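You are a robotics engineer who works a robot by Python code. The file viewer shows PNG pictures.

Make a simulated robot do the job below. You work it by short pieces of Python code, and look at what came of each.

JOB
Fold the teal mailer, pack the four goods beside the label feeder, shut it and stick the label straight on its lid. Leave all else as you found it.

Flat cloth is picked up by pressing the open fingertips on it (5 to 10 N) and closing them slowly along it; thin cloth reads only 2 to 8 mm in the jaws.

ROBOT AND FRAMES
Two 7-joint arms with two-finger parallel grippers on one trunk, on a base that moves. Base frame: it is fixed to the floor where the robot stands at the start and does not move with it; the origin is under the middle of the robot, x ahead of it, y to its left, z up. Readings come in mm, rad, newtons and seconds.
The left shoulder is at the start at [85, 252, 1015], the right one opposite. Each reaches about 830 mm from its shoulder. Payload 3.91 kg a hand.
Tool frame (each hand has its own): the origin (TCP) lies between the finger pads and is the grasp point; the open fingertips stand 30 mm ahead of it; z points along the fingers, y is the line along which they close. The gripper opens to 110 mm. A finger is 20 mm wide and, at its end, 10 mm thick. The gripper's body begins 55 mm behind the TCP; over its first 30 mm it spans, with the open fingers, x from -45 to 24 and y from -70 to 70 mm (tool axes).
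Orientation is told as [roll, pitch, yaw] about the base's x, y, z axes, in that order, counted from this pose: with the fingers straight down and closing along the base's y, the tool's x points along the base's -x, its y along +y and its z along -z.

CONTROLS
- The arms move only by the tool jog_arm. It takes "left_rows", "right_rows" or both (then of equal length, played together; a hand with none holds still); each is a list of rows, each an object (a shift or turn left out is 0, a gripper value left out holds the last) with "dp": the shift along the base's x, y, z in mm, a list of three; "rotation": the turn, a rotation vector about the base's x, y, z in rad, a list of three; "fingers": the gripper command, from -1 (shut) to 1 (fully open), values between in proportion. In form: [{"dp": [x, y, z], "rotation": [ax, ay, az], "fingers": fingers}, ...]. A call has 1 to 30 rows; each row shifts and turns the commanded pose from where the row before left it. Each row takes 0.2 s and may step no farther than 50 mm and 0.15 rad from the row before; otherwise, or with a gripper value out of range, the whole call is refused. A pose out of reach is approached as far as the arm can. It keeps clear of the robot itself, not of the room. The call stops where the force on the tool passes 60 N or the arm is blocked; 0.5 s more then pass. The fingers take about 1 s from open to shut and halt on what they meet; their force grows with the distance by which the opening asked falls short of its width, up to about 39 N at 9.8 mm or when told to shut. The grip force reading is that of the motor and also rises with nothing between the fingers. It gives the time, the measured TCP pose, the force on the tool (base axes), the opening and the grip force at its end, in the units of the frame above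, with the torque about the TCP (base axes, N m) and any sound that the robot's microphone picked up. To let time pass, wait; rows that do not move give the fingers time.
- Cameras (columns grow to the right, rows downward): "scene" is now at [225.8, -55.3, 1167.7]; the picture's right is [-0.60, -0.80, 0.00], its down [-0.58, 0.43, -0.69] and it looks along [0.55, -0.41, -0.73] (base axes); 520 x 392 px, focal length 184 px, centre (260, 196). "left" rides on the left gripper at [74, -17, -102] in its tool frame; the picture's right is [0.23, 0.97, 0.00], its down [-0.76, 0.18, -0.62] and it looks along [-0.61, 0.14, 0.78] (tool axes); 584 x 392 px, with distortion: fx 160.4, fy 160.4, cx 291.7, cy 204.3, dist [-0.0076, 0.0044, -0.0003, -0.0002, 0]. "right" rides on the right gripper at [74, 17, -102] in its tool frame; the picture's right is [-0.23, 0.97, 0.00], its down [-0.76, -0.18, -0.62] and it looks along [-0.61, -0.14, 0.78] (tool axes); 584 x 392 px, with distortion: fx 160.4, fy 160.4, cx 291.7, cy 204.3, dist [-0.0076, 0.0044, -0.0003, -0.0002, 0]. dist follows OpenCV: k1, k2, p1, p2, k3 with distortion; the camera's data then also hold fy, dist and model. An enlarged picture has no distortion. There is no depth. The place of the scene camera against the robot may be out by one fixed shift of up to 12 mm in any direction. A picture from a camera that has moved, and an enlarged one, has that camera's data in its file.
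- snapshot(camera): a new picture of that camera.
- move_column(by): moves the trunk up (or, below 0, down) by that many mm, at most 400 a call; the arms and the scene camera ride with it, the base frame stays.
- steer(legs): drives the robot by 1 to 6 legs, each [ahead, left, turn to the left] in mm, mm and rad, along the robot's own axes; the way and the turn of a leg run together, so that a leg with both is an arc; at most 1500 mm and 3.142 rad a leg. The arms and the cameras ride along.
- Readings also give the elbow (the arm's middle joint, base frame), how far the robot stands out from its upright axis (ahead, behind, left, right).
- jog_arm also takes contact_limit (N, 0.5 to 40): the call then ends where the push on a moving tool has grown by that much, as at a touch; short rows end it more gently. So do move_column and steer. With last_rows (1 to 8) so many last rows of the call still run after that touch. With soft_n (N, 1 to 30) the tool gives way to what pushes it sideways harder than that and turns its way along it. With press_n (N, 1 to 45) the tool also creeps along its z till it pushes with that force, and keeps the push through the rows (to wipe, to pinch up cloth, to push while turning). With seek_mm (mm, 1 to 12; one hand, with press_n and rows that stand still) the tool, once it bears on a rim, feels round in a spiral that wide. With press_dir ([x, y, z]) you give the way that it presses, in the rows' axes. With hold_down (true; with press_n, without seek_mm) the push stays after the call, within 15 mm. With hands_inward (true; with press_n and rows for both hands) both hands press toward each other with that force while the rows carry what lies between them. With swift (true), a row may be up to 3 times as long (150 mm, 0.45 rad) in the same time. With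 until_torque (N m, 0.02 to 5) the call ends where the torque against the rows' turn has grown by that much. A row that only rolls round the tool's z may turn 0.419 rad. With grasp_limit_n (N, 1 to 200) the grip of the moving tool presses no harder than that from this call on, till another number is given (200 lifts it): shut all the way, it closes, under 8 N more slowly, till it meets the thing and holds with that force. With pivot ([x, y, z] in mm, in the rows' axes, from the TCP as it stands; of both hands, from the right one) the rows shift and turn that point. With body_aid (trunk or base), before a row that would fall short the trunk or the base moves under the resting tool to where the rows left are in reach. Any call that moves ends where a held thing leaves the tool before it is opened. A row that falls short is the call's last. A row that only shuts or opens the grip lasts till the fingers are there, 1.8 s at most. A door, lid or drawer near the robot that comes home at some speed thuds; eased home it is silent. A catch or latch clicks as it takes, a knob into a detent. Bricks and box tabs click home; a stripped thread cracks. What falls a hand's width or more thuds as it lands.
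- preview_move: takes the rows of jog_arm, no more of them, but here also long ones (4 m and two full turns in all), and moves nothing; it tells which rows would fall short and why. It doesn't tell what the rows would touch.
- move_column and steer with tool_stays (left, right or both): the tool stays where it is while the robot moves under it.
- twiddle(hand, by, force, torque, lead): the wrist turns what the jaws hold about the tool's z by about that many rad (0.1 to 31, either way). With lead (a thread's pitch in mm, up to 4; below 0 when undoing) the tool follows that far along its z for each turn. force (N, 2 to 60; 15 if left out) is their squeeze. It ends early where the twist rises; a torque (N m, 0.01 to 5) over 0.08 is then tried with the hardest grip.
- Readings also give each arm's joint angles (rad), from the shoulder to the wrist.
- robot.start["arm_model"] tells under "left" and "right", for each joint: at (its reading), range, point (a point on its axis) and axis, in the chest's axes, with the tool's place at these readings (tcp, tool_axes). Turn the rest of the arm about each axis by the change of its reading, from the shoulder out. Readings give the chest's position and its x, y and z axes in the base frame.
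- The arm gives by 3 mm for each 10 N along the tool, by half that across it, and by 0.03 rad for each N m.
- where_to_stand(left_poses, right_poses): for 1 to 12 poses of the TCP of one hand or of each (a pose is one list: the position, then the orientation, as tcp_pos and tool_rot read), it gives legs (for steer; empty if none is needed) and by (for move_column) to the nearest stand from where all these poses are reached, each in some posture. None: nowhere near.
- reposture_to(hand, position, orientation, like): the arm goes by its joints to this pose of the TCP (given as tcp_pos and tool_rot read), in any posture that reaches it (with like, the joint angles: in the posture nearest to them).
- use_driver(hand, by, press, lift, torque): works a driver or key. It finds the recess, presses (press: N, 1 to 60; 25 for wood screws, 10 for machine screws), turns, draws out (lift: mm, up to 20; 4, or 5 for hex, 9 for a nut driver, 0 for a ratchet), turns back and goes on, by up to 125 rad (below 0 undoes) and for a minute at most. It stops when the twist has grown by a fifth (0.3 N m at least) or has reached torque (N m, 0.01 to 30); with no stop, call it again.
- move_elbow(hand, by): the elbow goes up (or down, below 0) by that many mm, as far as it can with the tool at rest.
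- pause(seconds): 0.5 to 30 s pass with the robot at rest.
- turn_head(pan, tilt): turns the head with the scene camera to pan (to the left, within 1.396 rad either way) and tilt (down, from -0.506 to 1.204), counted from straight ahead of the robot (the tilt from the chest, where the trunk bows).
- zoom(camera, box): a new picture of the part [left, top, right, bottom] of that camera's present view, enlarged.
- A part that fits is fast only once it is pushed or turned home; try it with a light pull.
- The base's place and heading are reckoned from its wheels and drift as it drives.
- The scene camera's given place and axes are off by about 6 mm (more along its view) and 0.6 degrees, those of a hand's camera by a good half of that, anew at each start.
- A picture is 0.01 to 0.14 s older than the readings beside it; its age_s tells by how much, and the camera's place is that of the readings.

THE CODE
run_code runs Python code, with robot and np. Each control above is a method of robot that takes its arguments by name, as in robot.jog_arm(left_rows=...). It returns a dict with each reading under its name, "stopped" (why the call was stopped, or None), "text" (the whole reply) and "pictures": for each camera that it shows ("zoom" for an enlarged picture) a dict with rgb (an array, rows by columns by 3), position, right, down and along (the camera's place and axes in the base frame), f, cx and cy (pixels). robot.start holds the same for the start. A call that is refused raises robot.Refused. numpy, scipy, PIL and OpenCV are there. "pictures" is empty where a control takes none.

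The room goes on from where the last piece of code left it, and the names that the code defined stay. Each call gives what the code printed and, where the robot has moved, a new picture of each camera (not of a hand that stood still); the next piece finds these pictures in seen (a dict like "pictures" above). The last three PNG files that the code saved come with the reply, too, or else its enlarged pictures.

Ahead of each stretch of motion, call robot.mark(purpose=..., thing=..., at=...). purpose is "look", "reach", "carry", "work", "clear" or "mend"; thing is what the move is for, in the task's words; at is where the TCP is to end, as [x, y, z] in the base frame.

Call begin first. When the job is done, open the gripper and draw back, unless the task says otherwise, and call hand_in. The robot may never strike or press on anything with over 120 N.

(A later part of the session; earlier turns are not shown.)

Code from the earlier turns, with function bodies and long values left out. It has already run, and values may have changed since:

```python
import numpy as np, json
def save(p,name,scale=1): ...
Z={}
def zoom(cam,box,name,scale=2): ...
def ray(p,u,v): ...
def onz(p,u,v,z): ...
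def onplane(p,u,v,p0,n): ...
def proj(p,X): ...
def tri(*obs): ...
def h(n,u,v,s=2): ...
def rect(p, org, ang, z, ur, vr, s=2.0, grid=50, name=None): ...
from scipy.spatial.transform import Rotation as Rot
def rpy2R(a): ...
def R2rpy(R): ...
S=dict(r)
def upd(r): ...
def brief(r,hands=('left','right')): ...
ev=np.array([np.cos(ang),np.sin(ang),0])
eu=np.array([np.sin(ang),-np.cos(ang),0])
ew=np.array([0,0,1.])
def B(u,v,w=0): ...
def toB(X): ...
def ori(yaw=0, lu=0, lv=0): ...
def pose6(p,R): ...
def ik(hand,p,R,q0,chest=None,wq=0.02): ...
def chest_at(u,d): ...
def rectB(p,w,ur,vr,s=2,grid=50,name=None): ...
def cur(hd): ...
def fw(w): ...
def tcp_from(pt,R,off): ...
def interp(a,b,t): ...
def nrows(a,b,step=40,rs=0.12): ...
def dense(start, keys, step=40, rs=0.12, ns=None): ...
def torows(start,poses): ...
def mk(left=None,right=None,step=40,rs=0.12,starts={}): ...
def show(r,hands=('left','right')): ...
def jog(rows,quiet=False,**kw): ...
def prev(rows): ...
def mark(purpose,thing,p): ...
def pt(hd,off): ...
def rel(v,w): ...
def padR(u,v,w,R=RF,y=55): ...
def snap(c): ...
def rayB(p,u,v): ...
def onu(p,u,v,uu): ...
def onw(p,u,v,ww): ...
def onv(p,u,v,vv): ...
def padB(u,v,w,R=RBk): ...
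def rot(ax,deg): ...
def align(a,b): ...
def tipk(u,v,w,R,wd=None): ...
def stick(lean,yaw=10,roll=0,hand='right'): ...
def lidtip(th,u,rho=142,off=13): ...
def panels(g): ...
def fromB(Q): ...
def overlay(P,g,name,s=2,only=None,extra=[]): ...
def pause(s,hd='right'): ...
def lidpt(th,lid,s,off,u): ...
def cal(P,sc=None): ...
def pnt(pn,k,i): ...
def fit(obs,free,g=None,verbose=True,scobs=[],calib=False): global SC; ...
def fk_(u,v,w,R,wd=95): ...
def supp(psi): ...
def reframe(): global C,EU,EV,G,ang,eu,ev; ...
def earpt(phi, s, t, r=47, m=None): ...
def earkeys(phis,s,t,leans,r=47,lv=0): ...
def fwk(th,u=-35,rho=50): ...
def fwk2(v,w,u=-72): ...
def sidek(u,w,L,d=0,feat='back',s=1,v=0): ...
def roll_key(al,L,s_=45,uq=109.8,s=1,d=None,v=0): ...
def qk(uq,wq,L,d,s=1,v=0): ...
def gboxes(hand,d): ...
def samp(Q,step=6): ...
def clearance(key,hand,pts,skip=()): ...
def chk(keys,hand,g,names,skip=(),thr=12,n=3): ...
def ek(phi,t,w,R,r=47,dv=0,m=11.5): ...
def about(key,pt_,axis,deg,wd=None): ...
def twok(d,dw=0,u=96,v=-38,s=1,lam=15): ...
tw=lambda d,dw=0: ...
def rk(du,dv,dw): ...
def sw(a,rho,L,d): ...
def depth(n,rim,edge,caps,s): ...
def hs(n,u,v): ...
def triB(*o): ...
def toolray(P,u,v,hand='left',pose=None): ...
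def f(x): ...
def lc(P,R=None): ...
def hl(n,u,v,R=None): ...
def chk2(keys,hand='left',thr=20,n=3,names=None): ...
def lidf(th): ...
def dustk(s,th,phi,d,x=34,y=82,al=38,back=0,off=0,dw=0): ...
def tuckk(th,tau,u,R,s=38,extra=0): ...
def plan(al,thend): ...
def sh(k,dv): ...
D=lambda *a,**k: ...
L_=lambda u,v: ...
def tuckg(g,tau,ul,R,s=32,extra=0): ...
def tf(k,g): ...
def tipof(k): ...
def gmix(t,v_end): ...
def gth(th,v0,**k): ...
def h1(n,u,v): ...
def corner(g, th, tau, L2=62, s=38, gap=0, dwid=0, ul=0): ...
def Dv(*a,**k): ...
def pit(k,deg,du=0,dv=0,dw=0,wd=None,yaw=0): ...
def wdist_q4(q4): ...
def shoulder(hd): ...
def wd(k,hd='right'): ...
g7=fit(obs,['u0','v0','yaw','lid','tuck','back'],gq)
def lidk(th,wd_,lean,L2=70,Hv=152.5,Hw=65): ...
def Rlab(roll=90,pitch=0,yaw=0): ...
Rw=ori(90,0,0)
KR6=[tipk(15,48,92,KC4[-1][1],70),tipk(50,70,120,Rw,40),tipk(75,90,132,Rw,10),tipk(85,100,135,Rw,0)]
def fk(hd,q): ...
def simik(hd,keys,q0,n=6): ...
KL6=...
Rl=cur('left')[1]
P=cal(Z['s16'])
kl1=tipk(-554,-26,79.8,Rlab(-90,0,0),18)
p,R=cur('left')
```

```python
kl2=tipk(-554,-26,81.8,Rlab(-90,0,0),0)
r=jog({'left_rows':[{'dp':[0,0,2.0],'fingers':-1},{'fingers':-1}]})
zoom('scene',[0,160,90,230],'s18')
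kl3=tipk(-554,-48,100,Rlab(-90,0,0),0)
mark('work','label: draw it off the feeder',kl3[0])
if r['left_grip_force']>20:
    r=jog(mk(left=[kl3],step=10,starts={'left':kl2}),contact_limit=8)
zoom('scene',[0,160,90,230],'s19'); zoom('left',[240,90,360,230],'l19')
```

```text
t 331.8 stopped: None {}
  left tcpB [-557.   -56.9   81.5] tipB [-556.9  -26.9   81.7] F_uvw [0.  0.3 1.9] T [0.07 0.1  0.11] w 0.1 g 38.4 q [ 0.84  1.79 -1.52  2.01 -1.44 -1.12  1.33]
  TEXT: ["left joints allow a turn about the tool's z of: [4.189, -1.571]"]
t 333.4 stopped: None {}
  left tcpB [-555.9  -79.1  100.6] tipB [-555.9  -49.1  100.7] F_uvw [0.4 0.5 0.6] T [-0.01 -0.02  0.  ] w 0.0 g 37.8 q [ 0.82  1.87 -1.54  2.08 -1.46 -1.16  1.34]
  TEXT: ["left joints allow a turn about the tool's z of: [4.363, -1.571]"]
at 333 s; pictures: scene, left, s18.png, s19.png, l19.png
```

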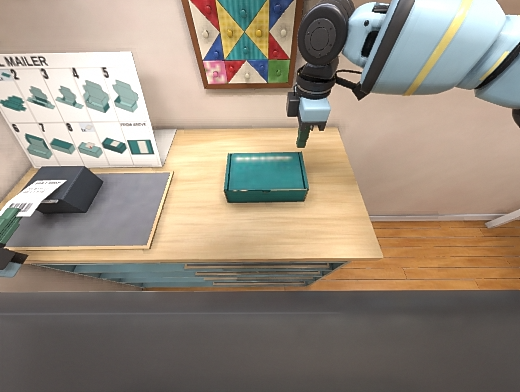

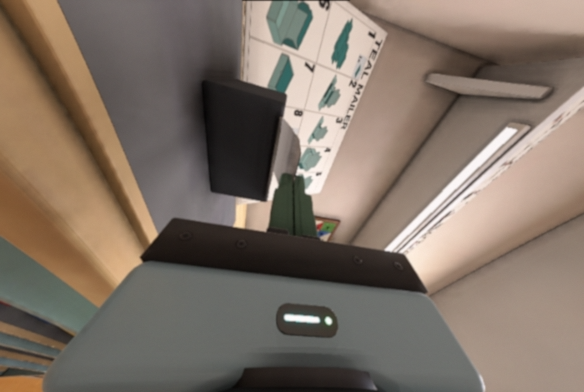

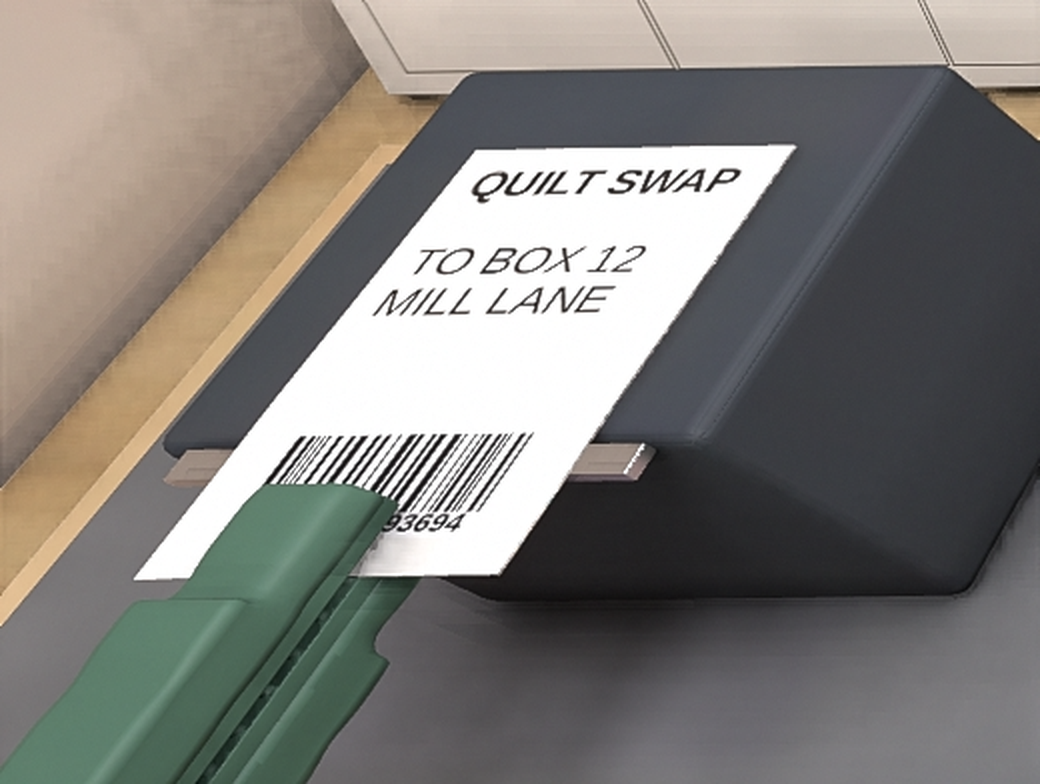

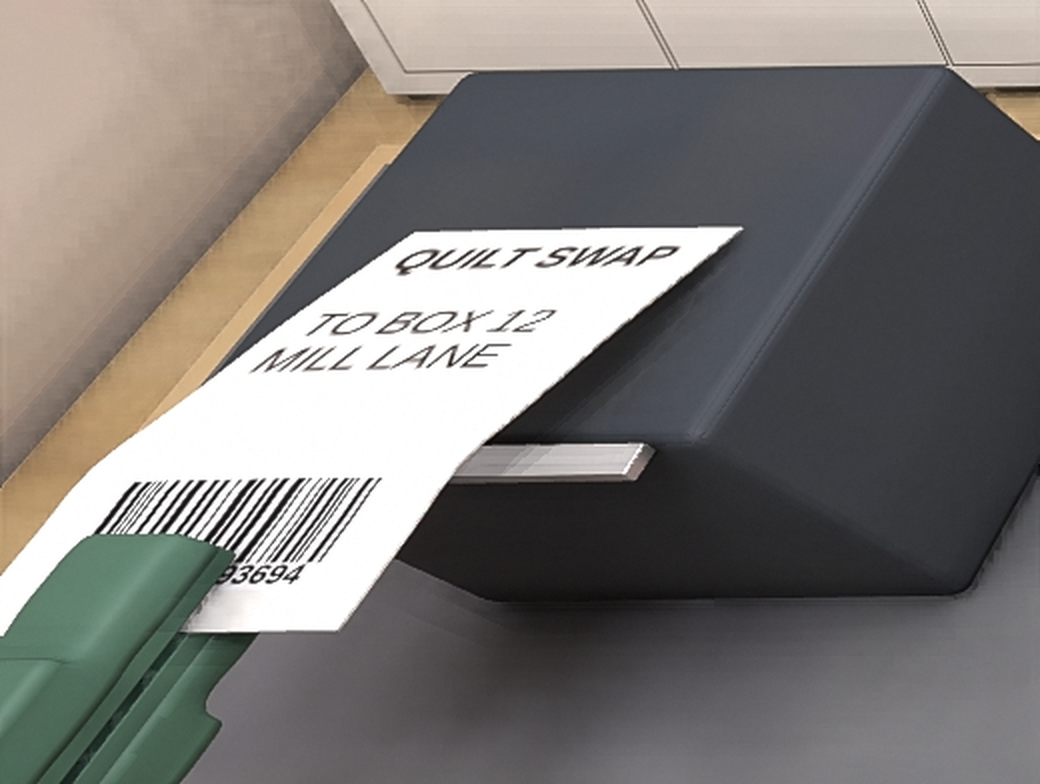

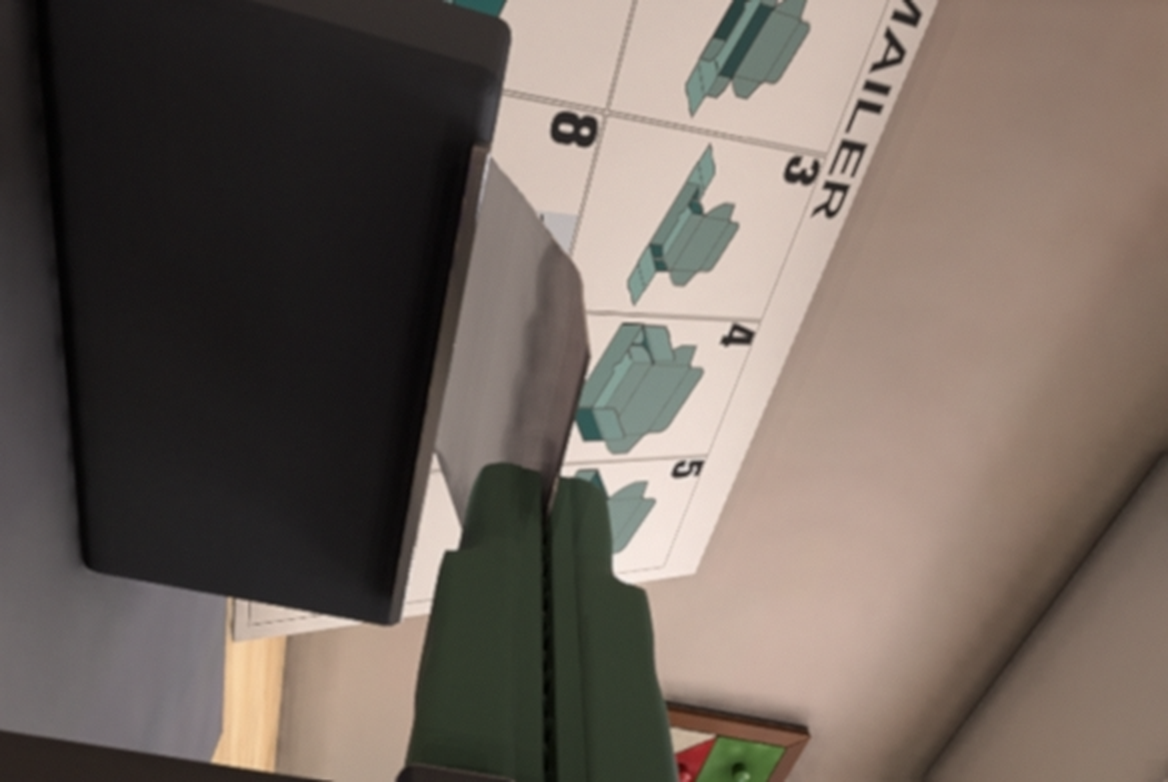

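```python
zoom('right',[235,95,375,200],'r20')
obs=[hs('s15',889,477)+('outR',3),hs('s15',846,594)+('outR',0),hs('s15',80,492)+('outL',3),hs('s15',120,608)+('outL',0),hs('s15',820,121)+('outR',2),hs('s15',122,135)+('outL',2)]
g8=fit(obs,['u0','v0','yaw'],dict(g7,lid=92,back=90,tuck=90))
for nm,px in (('hingeL',(156,141)),('hingeR',(786,128)),('frontL',(105,494)),('frontR',(868,480))): print(nm,onw(*hs('s15',*px),66))
KL8=[tipk(-540,-42,132,Rlab(-90,0,0),0),tipk(-400,28,140,Rlab(-90,0,0),0),tipk(-264,56,140,Rlab(-90,0,0),0),tipk(-120,52,134,Rlab(-90,2,0),0),tipk(20,45,122,Rlab(-90,4,0),0)]
print([wd(k,'left') for k in KL8]); qq=simik('left',[kl3]+KL8,S['left_joint angles'])
rows=mk(left=KL8,step=36,starts={'left':kl3}); prev(rows)
```

```text
{'u0': -0.5, 'v0': 84.0, 'yaw': 0.0} res [2.3 2.7 2.2 2.3 1.7 2.1]
hingeL [-99.  147.5  66. ]
hingeR [ 97.2 147.3  66. ]
frontL [-103.2   15.    66. ]
frontR [103.3  14.8  66. ]
[348, 285, 272, 304, 389]
[-540.  -42.  132.] elbow [-585. -407.  401.] q [ 0.84  1.95 -1.49  2.19 -1.41 -1.1   1.3 ] err 0.0
[-400.   28.  140.] elbow [-598. -358.  309.] q [ 0.93  1.63 -1.29  2.41 -0.93 -1.06  0.61] err 0.0
[-264.   56.  140.] elbow [-552. -268.  180.] q [ 1.01  1.13 -1.26  2.46 -0.72 -1.3   0.07] err 0.0
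[-120.   52.  134.] elbow [-423. -189.   84.] q [ 1.06  0.59 -1.35  2.35 -0.75 -1.58 -0.26] err 0.0
[ 20.  45. 122.] elbow [-277. -163.   55.] q [ 1.08  0.13 -1.42  2.03 -0.81 -1.7  -0.34] err 0.0
{'left_rows': 19} every row is in reach
at 333 s; pictures: scene, r20.png
```

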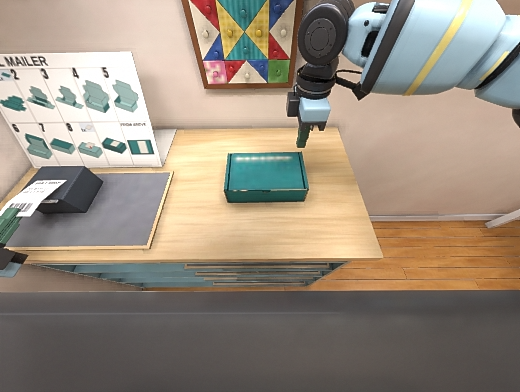

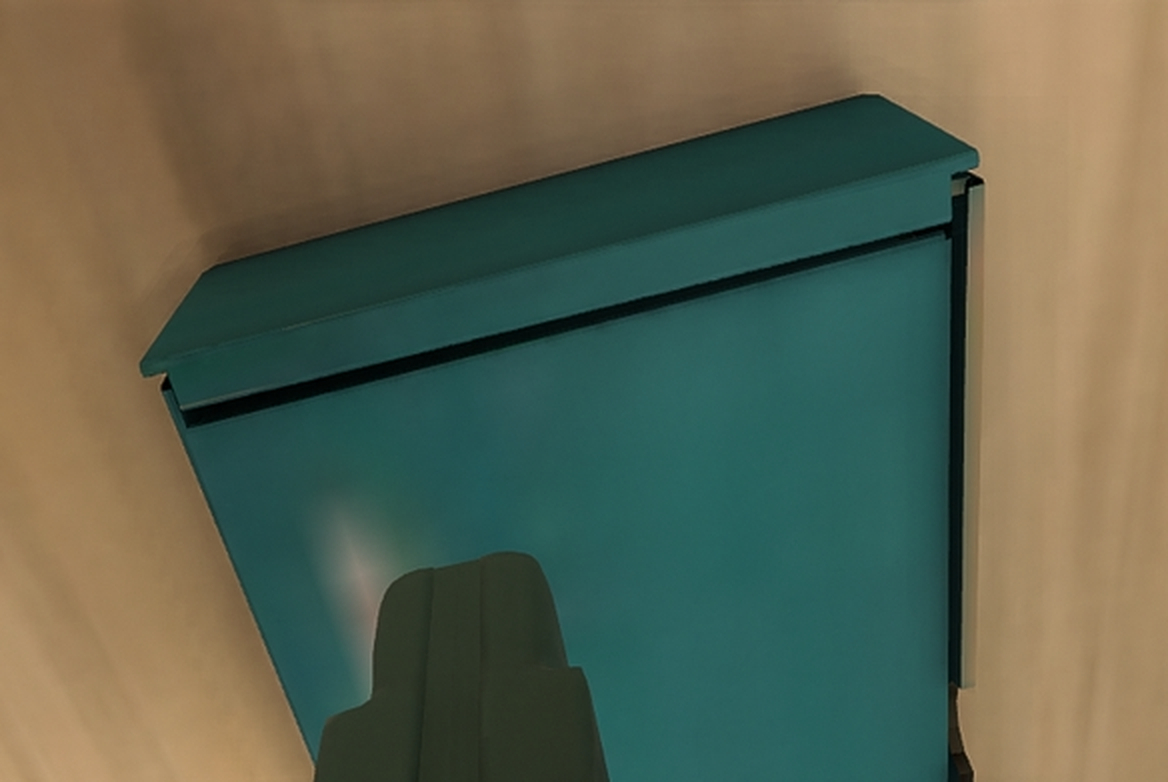

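```python
mark('carry','label to the lid of the mailer',tipk(20,41,82,Rlab(-90,6,0))[0])
rows=mk(left=KL8[:3],step=36,starts={'left':kl3})
r=jog(rows); print(toB(np.array(S['left_elbow'])).round())
qq=simik('left',KL8[2:]+[tipk(20,41,82,Rlab(-90,6,0)),tipk(20,0,90,Rlab(-90,8,0))],S['left_joint angles'])
zoom('scene',[90,140,220,240],'s21'); zoom('left',[240,90,360,230],'l21')
```

```text
t 335.9 stopped: None {}
  left tcpB [-263.4   26.5  139.6] tipB [-263.4   56.5  139.7] F_uvw [-1.   0.1  0.2] T [0.03 0.03 0.03] w 0.0 g 37.6 q [ 1.04  1.13 -1.28  2.46 -0.72 -1.31  0.08]
  TEXT: ["left joints allow a turn about the tool's z of: [3.316, -4.712]"]
[-553. -265.  182.]
[-120.   52.  134.] elbow [-423. -185.   86.] q [ 1.09  0.59 -1.36  2.35 -0.74 -1.59 -0.25] err 0.0
[ 20.  45. 122.] elbow [-277. -158.   56.] q [ 1.11  0.13 -1.43  2.04 -0.8  -1.71 -0.33] err 0.0
[20. 41. 82.] elbow [-283. -171.   46.] q [ 1.06  0.15 -1.46  1.98 -0.81 -1.68 -0.26] err 0.0
[20. -0. 90.] elbow [-275. -183.   37.] q [ 1.02  0.13 -1.5   2.08 -0.85 -1.79 -0.33] err 0.0
at 336 s; pictures: scene, left, s21.png, l21.png
```

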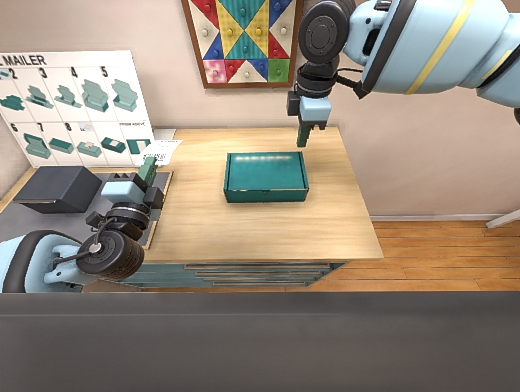

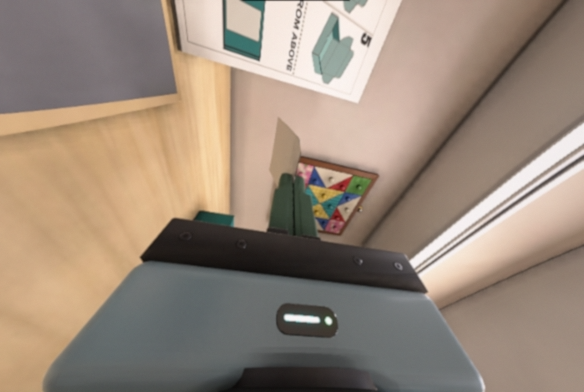

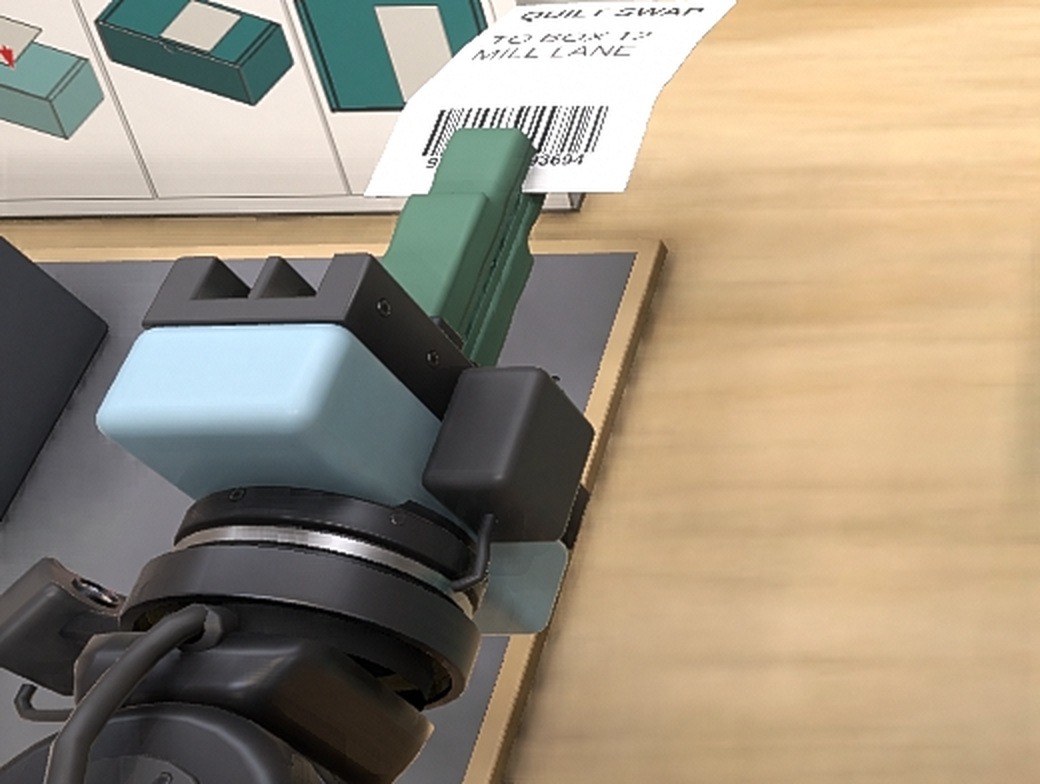

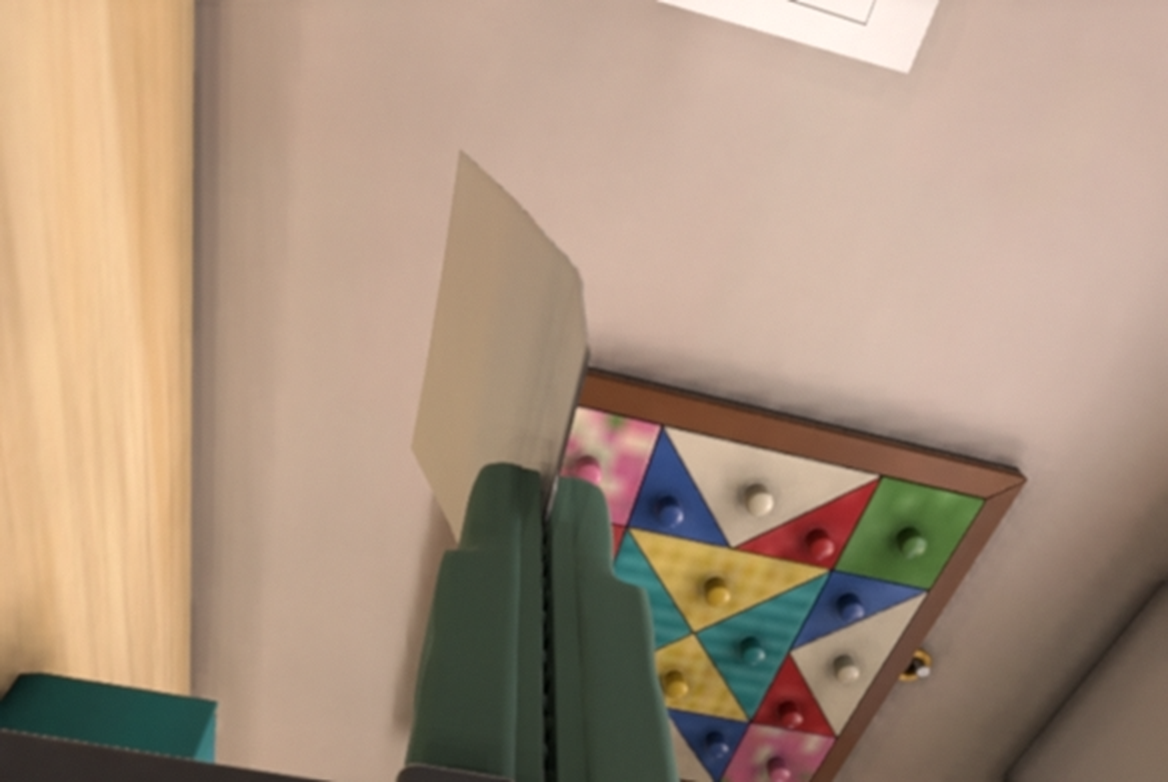

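```python
def raise_elbow(hd,q,by):
    q=np.array(q,float); P,A,t0,R0_=fk(hd,q); z0=P[3][2]
    for i in range(400):
        P,A,tc,Rc=fk(hd,q); J=np.r_[np.cross(A,tc-P).T/300,A.T]
        e=np.r_[(t0-tc)/300,Rot.from_matrix(R0_@Rc.T).as_rotvec()]
        n=np.linalg.svd(J)[2][-1]; dz=np.cross(A[:3],P[3]-P[:3])[:,2]@n[:3]
        q+=np.linalg.pinv(J)@e+np.clip((z0+by-P[3][2])/dz,-0.02,0.02)*n
    return q
p,R=cur('left')
far=[triB(hs('s21',737,0),hl('l21',411,447,R))]
for px in [(461,150),(411,447)]:
    o,d=ray(*hl('l21',*px,R)); xs=38.5 if px[1]<300 else -37.5; t=(xs-(o-p)@R[:,0])/(d@R[:,0]); print('far corner in tool',((o+t*d-p)@R).round(1))
for px in [(580,275),(590,355)]:
    o,d=ray(*hl('l21',*px,R)); t=(38.5-(o-p)@R[:,0])/(d@R[:,0]); print('left edge in tool',((o+t*d-p)@R).round(1))
for by in (60,90):
  for pc in (6,12):
    print(by,pc); q=raise_elbow('left',S['left_joint angles'],by)
    simik('left',[KL8[2],tipk(-120,52,134,Rlab(-90,pc/2,0),0),tipk(20,45,122,Rlab(-90,pc,0),0),tipk(20,43,81,Rlab(-90,pc,0)),tipk(20,5,90,Rlab(-90,pc+3,0))],q)
```

```text
far corner in tool [ 38.5 -24.6 113.9]
far corner in tool [-37.5 -25.5 122.7]
left edge in tool [38.5 -0.9 44.5]
left edge in tool [38.5 -0.8 11. ]
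60 6
[-120.   52.  134.] elbow [-421. -107.  181.] q [ 1.56  0.58 -1.81  2.36 -0.53 -1.85  0.08] err 0.0
[ 20.  45. 122.] elbow [-274.  -81.  149.] q [ 1.5   0.13 -1.73  2.05 -0.44 -1.96  0.  ] err 0.0
[20. 43. 81.] elbow [-276.  -91.  131.] q [ 1.44  0.13 -1.8   1.98 -0.49 -1.92  0.07] err 0.0
[20.  5. 90.] elbow [-267.  -99.  119.] q [ 1.4   0.1  -1.78  2.08 -0.51 -2.03 -0.01] err 0.002
60 12
[-120.   52.  134.] elbow [-421. -105.  187.] q [ 1.57  0.58 -1.79  2.38 -0.45 -1.85  0.08] err 0.0
[ 20.  45. 122.] elbow [-274.  -76.  157.] q [ 1.52  0.13 -1.68  2.08 -0.3  -1.97 -0.  ] err 0.0
[20. 43. 81.] elbow [-276.  -86.  139.] q [ 1.47  0.13 -1.75  2.01 -0.36 -1.93  0.07] err 0.0
[20.  5. 90.] elbow [-267.  -98.  121.] q [ 1.4   0.11 -1.71  2.11 -0.39 -2.03 -0.03] err 0.008
90 6
[-120.   52.  134.] elbow [-406.  -83.  224.] q [ 1.74  0.53 -1.99  2.36 -0.42 -1.92  0.24] err 0.0
[ 20.  45. 122.] elbow [-264.  -61.  189.] q [ 1.64  0.09 -1.85  2.05 -0.29 -2.02  0.16] err 0.0
[20. 43. 81.] elbow [-263.  -70.  169.] q [ 1.58  0.09 -1.92  1.98 -0.34 -1.99  0.23] err 0.0
[20.  5. 90.] elbow [-267.  -99.  120.] q [ 1.4   0.1  -1.78  2.08 -0.5  -2.03 -0.  ] err 0.004
90 12
[-120.   52.  134.] elbow [-408.  -82.  230.] q [ 1.75  0.54 -1.97  2.38 -0.34 -1.91  0.24] err 0.0
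[ 20.  45. 122.] elbow [-266.  -58.  198.] q [ 1.67  0.1  -1.8   2.08 -0.15 -2.01  0.17] err 0.0
[20. 43. 81.] elbow [-265.  -66.  178.] q [ 1.61  0.1  -1.87  2.01 -0.21 -1.97  0.23] err 0.0
[20.  5. 90.] elbow [-266.  -93.  128.] q [ 1.42  0.1  -1.73  2.11 -0.36 -2.03  0.  ] err 0.018
at 336 s; pictures: none, as the robot has not moved
```

```python
r=upd(robot.move_elbow(hand='left',by=55)); print(r['stopped'],toB(np.array(S['left_elbow'])).round(),pt('left',[0,0,30]))
KL9=[tipk(-120,55,134,Rlab(-90,4,0),0),tipk(-20,55,124,Rlab(-90,7,0),0),tipk(20,54,118,Rlab(-90,8,0),0)]
rows=mk(left=KL9,step=36); prev(rows)
r=jog(rows); print(toB(np.array(S['left_elbow'])).round())
zoom('scene',[215,135,325,215],'s22'); zoom('left',[230,90,350,230],'l22'); zoom('right',[235,95,375,230],'r22')
```

```text
None [-552. -219.  234.] [-263.    56.1  139.5]
{'left_rows': 9} every row is in reach
t 339.7 stopped: None {}
  left tcpB [ 18.1  21.5 124.8] tipB [ 17.9  51.2 120.6] F_uvw [-0.7  0.2 -0.6] T [ 0.01 -0.02 -0.03] w 0.0 g 36.9 q [ 1.23  0.14 -1.49  2.04 -0.63 -1.8  -0.26]
  TEXT: ["left joints allow a turn about the tool's z of: [3.84, -3.142]"]
[-280. -129.   84.]
at 340 s; pictures: scene, left, s22.png, l22.png, r22.png
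```

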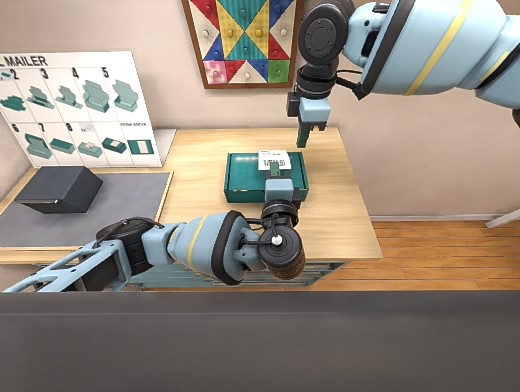

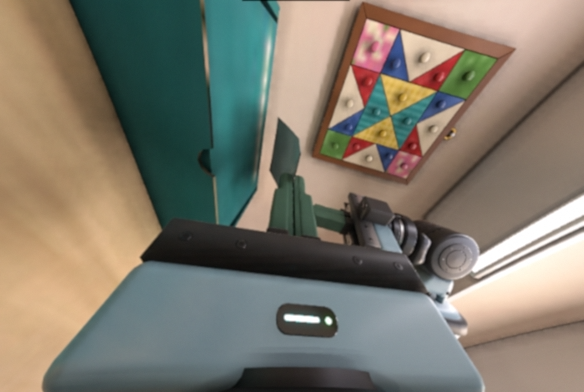

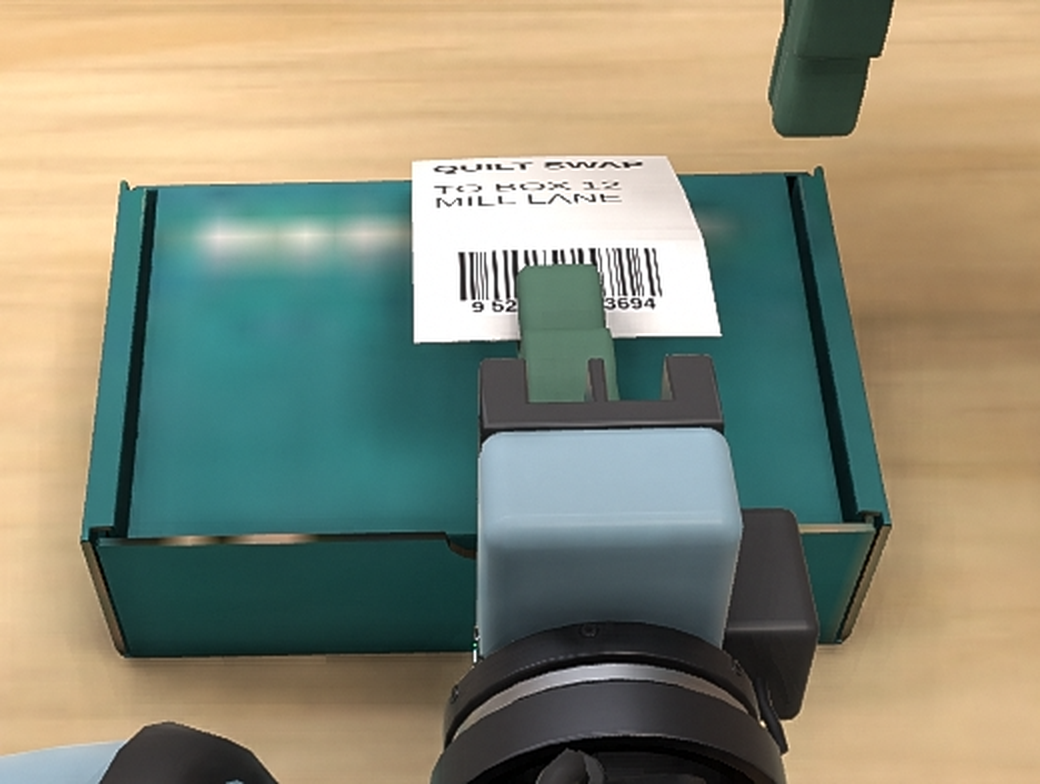

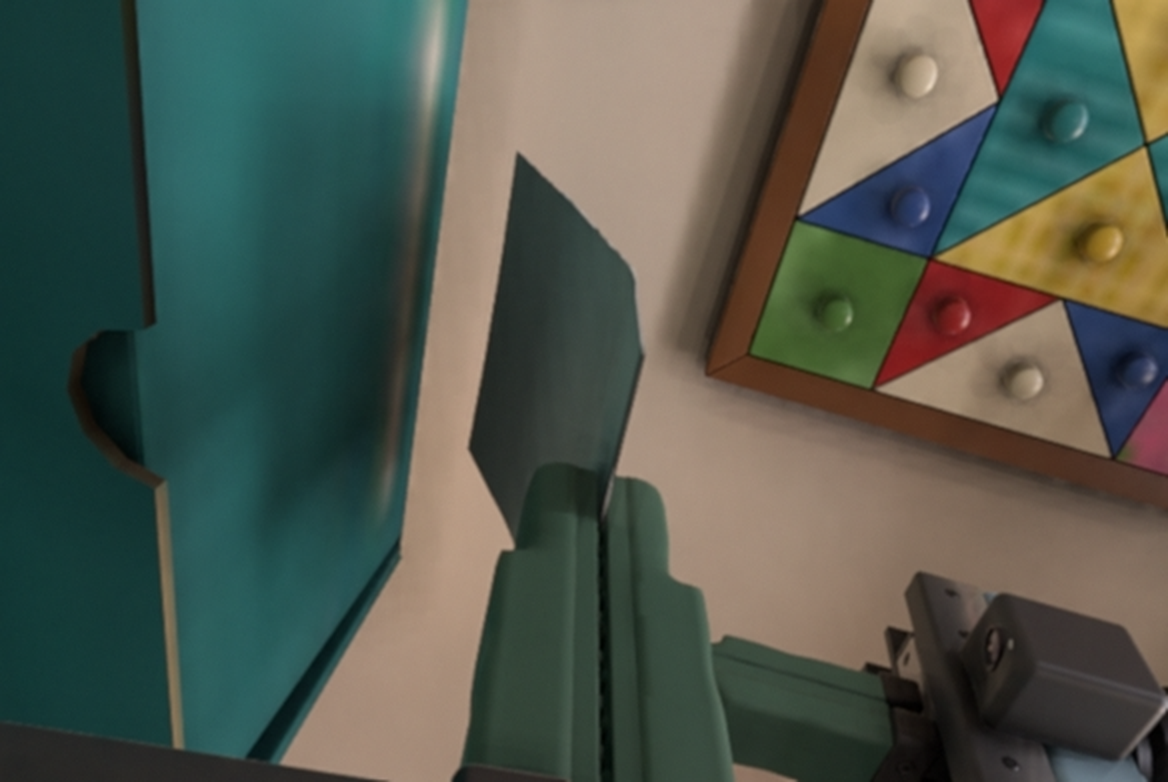

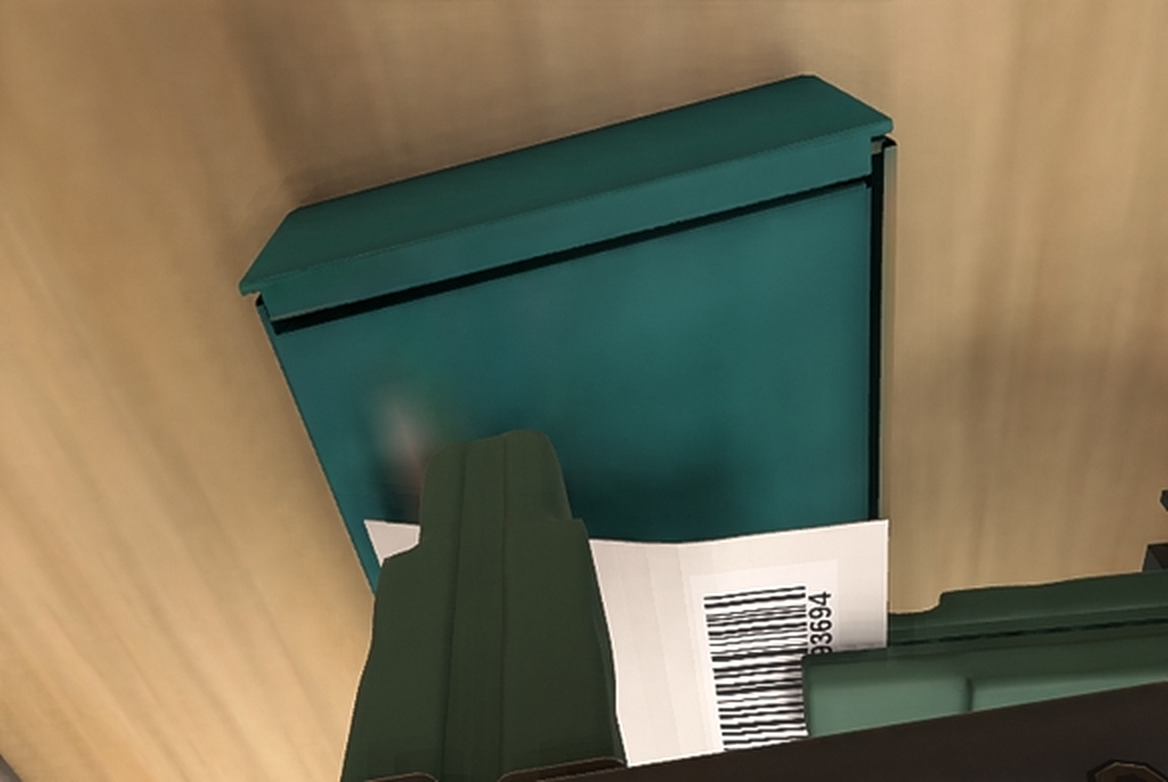

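```python
P_,A_,t_,R_=fk('left',S['left_joint angles']); print('elbow axis',(A_[3]@np.c_[eu,ev,ew]).round(2),toB(P_).round())
Rl=cur('left')[1]
fr=triB(hs('s22',667,156),hl('l22',469,448,Rl),h('r22',365,519)); fl=triB(hs('s22',412,161),hl('l22',517,152,Rl)); print('far',fl,fr)
nr=triB(hs('s22',721,336),h('r22',888,519)); nl=triB(hs('s22',415,343),hl('l22',644,356,Rl)); print('near',nl,nr)
for w_,pxs in ((nr[0][2],[(415,343),(721,336)]),(fr[0][2],[(412,161),(667,156)]),(66,[(105,541),(869,526),(156,187),(787,174)])):
    Q=np.array([onw(*hs('s22',*px),w_) for px in pxs]); print(Q.round(1).tolist(),[round(float(np.degrees(np.arctan2(*(Q[i+1]-Q[i])[[1,0]]))),2) for i in range(0,len(Q),2)])
for px in [(275,333),(869,186),(896,147),(881,518)]: print('right cam',onw(*h('r22',*px),65))
print('hand yaw',np.degrees(np.arctan2(-Rl[:,2]@eu,Rl[:,2]@ev)).round(2),'roll',np.degrees(np.arcsin(Rl[:,0]@ew)).round(2))
zoom('scene',[60,190,220,300],'s23')
```

```text
elbow axis [ 0.08 -0.68 -0.73] [[-194. -373.  314.]
 [-264. -373.  314.]
 [-278. -301.  245.]
 [-280. -130.   85.]
 [-178. -127.   93.]
 [  19. -167.  151.]
 [  19. -112.  143.]]
far (array([-19.3, 139.9,  82.4]), [0.3, 0.3]) (array([ 56.5, 140.7,  81.7]), [1.2, 1.7, 0.7])
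near (array([-18.7,  36. , 121.4]), [1.0, 1.0]) (array([ 58.2,  35.5, 121.9]), [0.3, 0.3])
[[-17.8, 35.0, 121.9], [58.4, 35.3, 121.9]] [0.23]
[[-19.0, 140.5, 81.7], [57.7, 140.3, 81.7]] [-0.15]
[[-103.4, 15.0, 66.0], [103.2, 15.2, 66.0], [-99.2, 147.8, 66.0], [97.1, 147.7, 66.0]] [0.06, -0.03]
right cam [ 97.5 149.3  65. ]
right cam [98.8 22.2 65. ]
right cam [104.8  17.2  65. ]
right cam [18.4 18.2 65. ]
hand yaw 0.39 roll -0.0
at 340 s; pictures: s23.png
```

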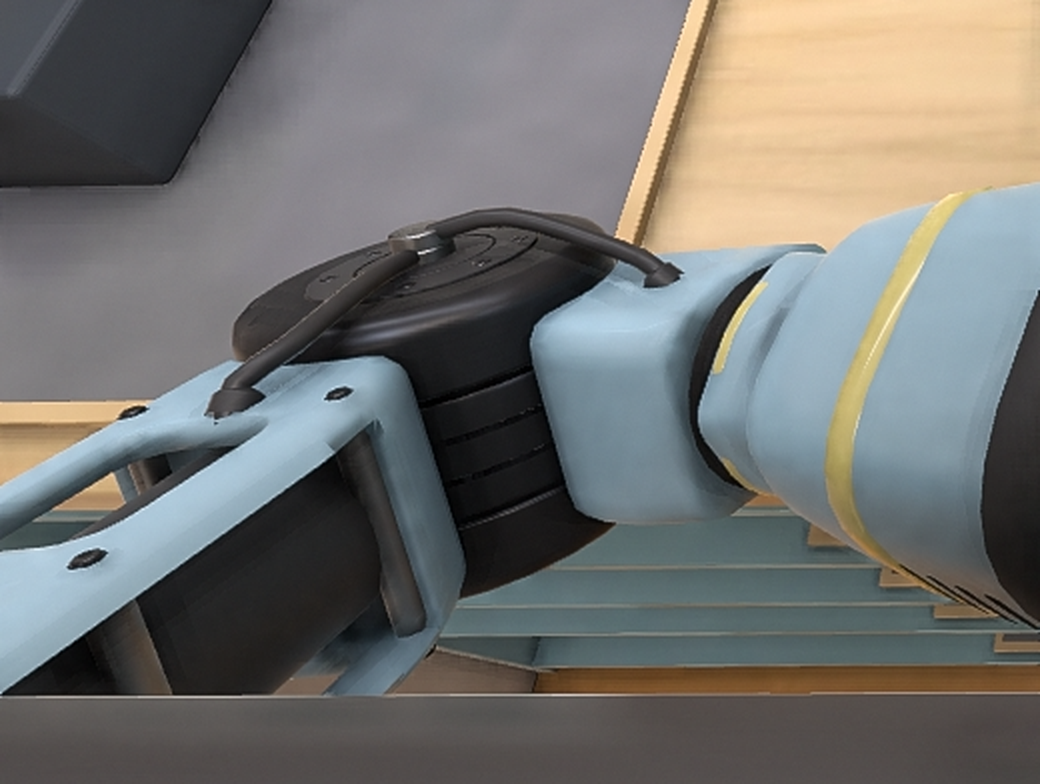

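```python
r=upd(robot.move_elbow(hand='left',by=60)); print(r['stopped'],toB(np.array(S['left_elbow'])).round(),pt('left',[0,0,30]),S['left_joint angles'])
Rl=cur('left')[1]; print('hand yaw',np.degrees(np.arctan2(-Rl[:,2]@eu,Rl[:,2]@ev)).round(2),'pitch',np.degrees(np.arcsin(-Rl[:,2]@ew)).round(2),'roll',np.degrees(np.arcsin(Rl[:,0]@ew)).round(2))
zoom('scene',[215,135,325,215],'s24'); zoom('right',[235,95,375,230],'r24')
```

```text
None [-277.  -85.  139.] [ 17.5  52.1 120.3] [1.457, 0.141, -1.677, 2.044, -0.435, -1.927, -0.038]
hand yaw 0.28 pitch 8.01 roll 0.0
at 341 s; pictures: scene, s24.png, r24.png
```

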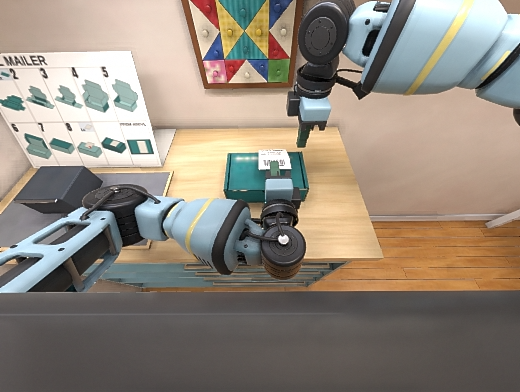

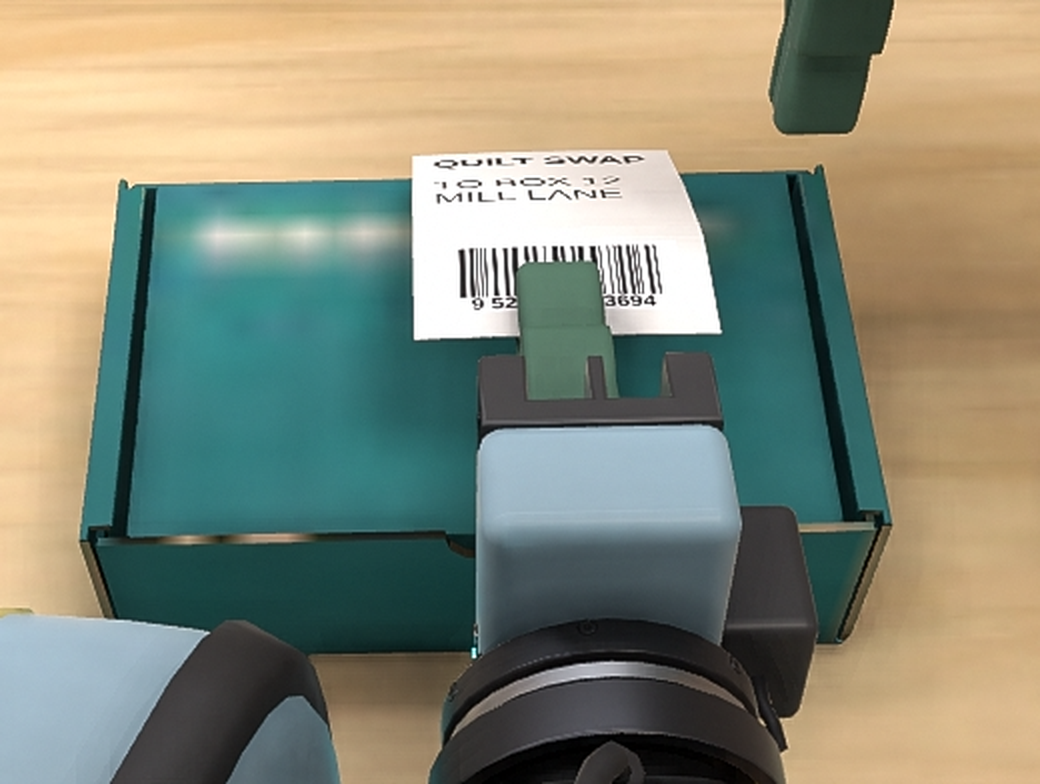

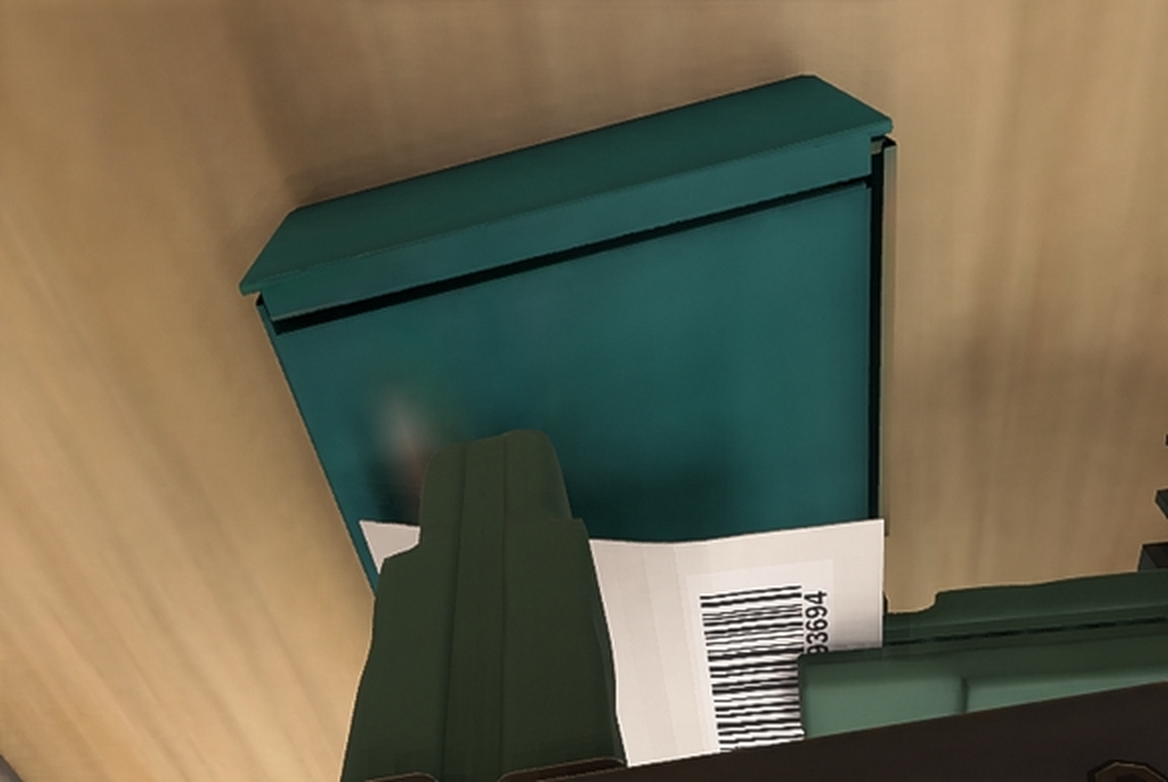

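```python
Rp=rot(ew,-0.3)@Rl
KL10=[tipk(18.3,52,104.5,Rp,0),tipk(18.3,47.4,93,Rp,0),tipk(18.3,44.5,82,Rp,0)]
KR10=[tipk(58,115,128,Rw,0),tipk(32,123,115,Rw,0),tipk(20,126,98,Rw,0)]
rows=mk(left=KL10,right=KR10,step=16,starts={'right':KR6[-1]}); prev(rows)
mark('carry','label on to the lid of the mailer',KL10[-1][0])
r=jog(rows); print(toB(np.array(S['left_elbow'])).round())
zoom('scene',[215,135,325,215],'s25'); zoom('left',[230,90,350,230],'l25'); zoom('right',[215,60,395,230],'r25')
```

```text
{'left_rows': 6, 'right_rows': 6} every row is in reach
t 342.4 stopped: None {}
  left tcpB [17.4 16.2 84.3] tipB [17.6 45.9 80.1] F_uvw [0.3 0.7 1. ] T [-0.01  0.01 -0.02] w 0.0 g 37.6 q [ 1.25  0.17 -1.61  1.99 -0.62 -1.8  -0.11]
  right tcpB [ 19.4 125.5 125.7] tipB [ 19.3 125.4  95.7] F_uvw [-0.3 -1.1  0.6] T [ 0.   -0.02  0.  ] w 0.0 g 29.0 q [ 2.04  0.19 -1.63  1.28  1.63 -1.53 -0.49]
  TEXT: ["left joints allow a turn about the tool's z of: [3.84, -3.665]", "right joints allow a turn about the tool's z of: [3.491, -2.443]"]
[-288. -129.   88.]
at 342 s; pictures: scene, right, left, s25.png, l25.png, r25.png
```

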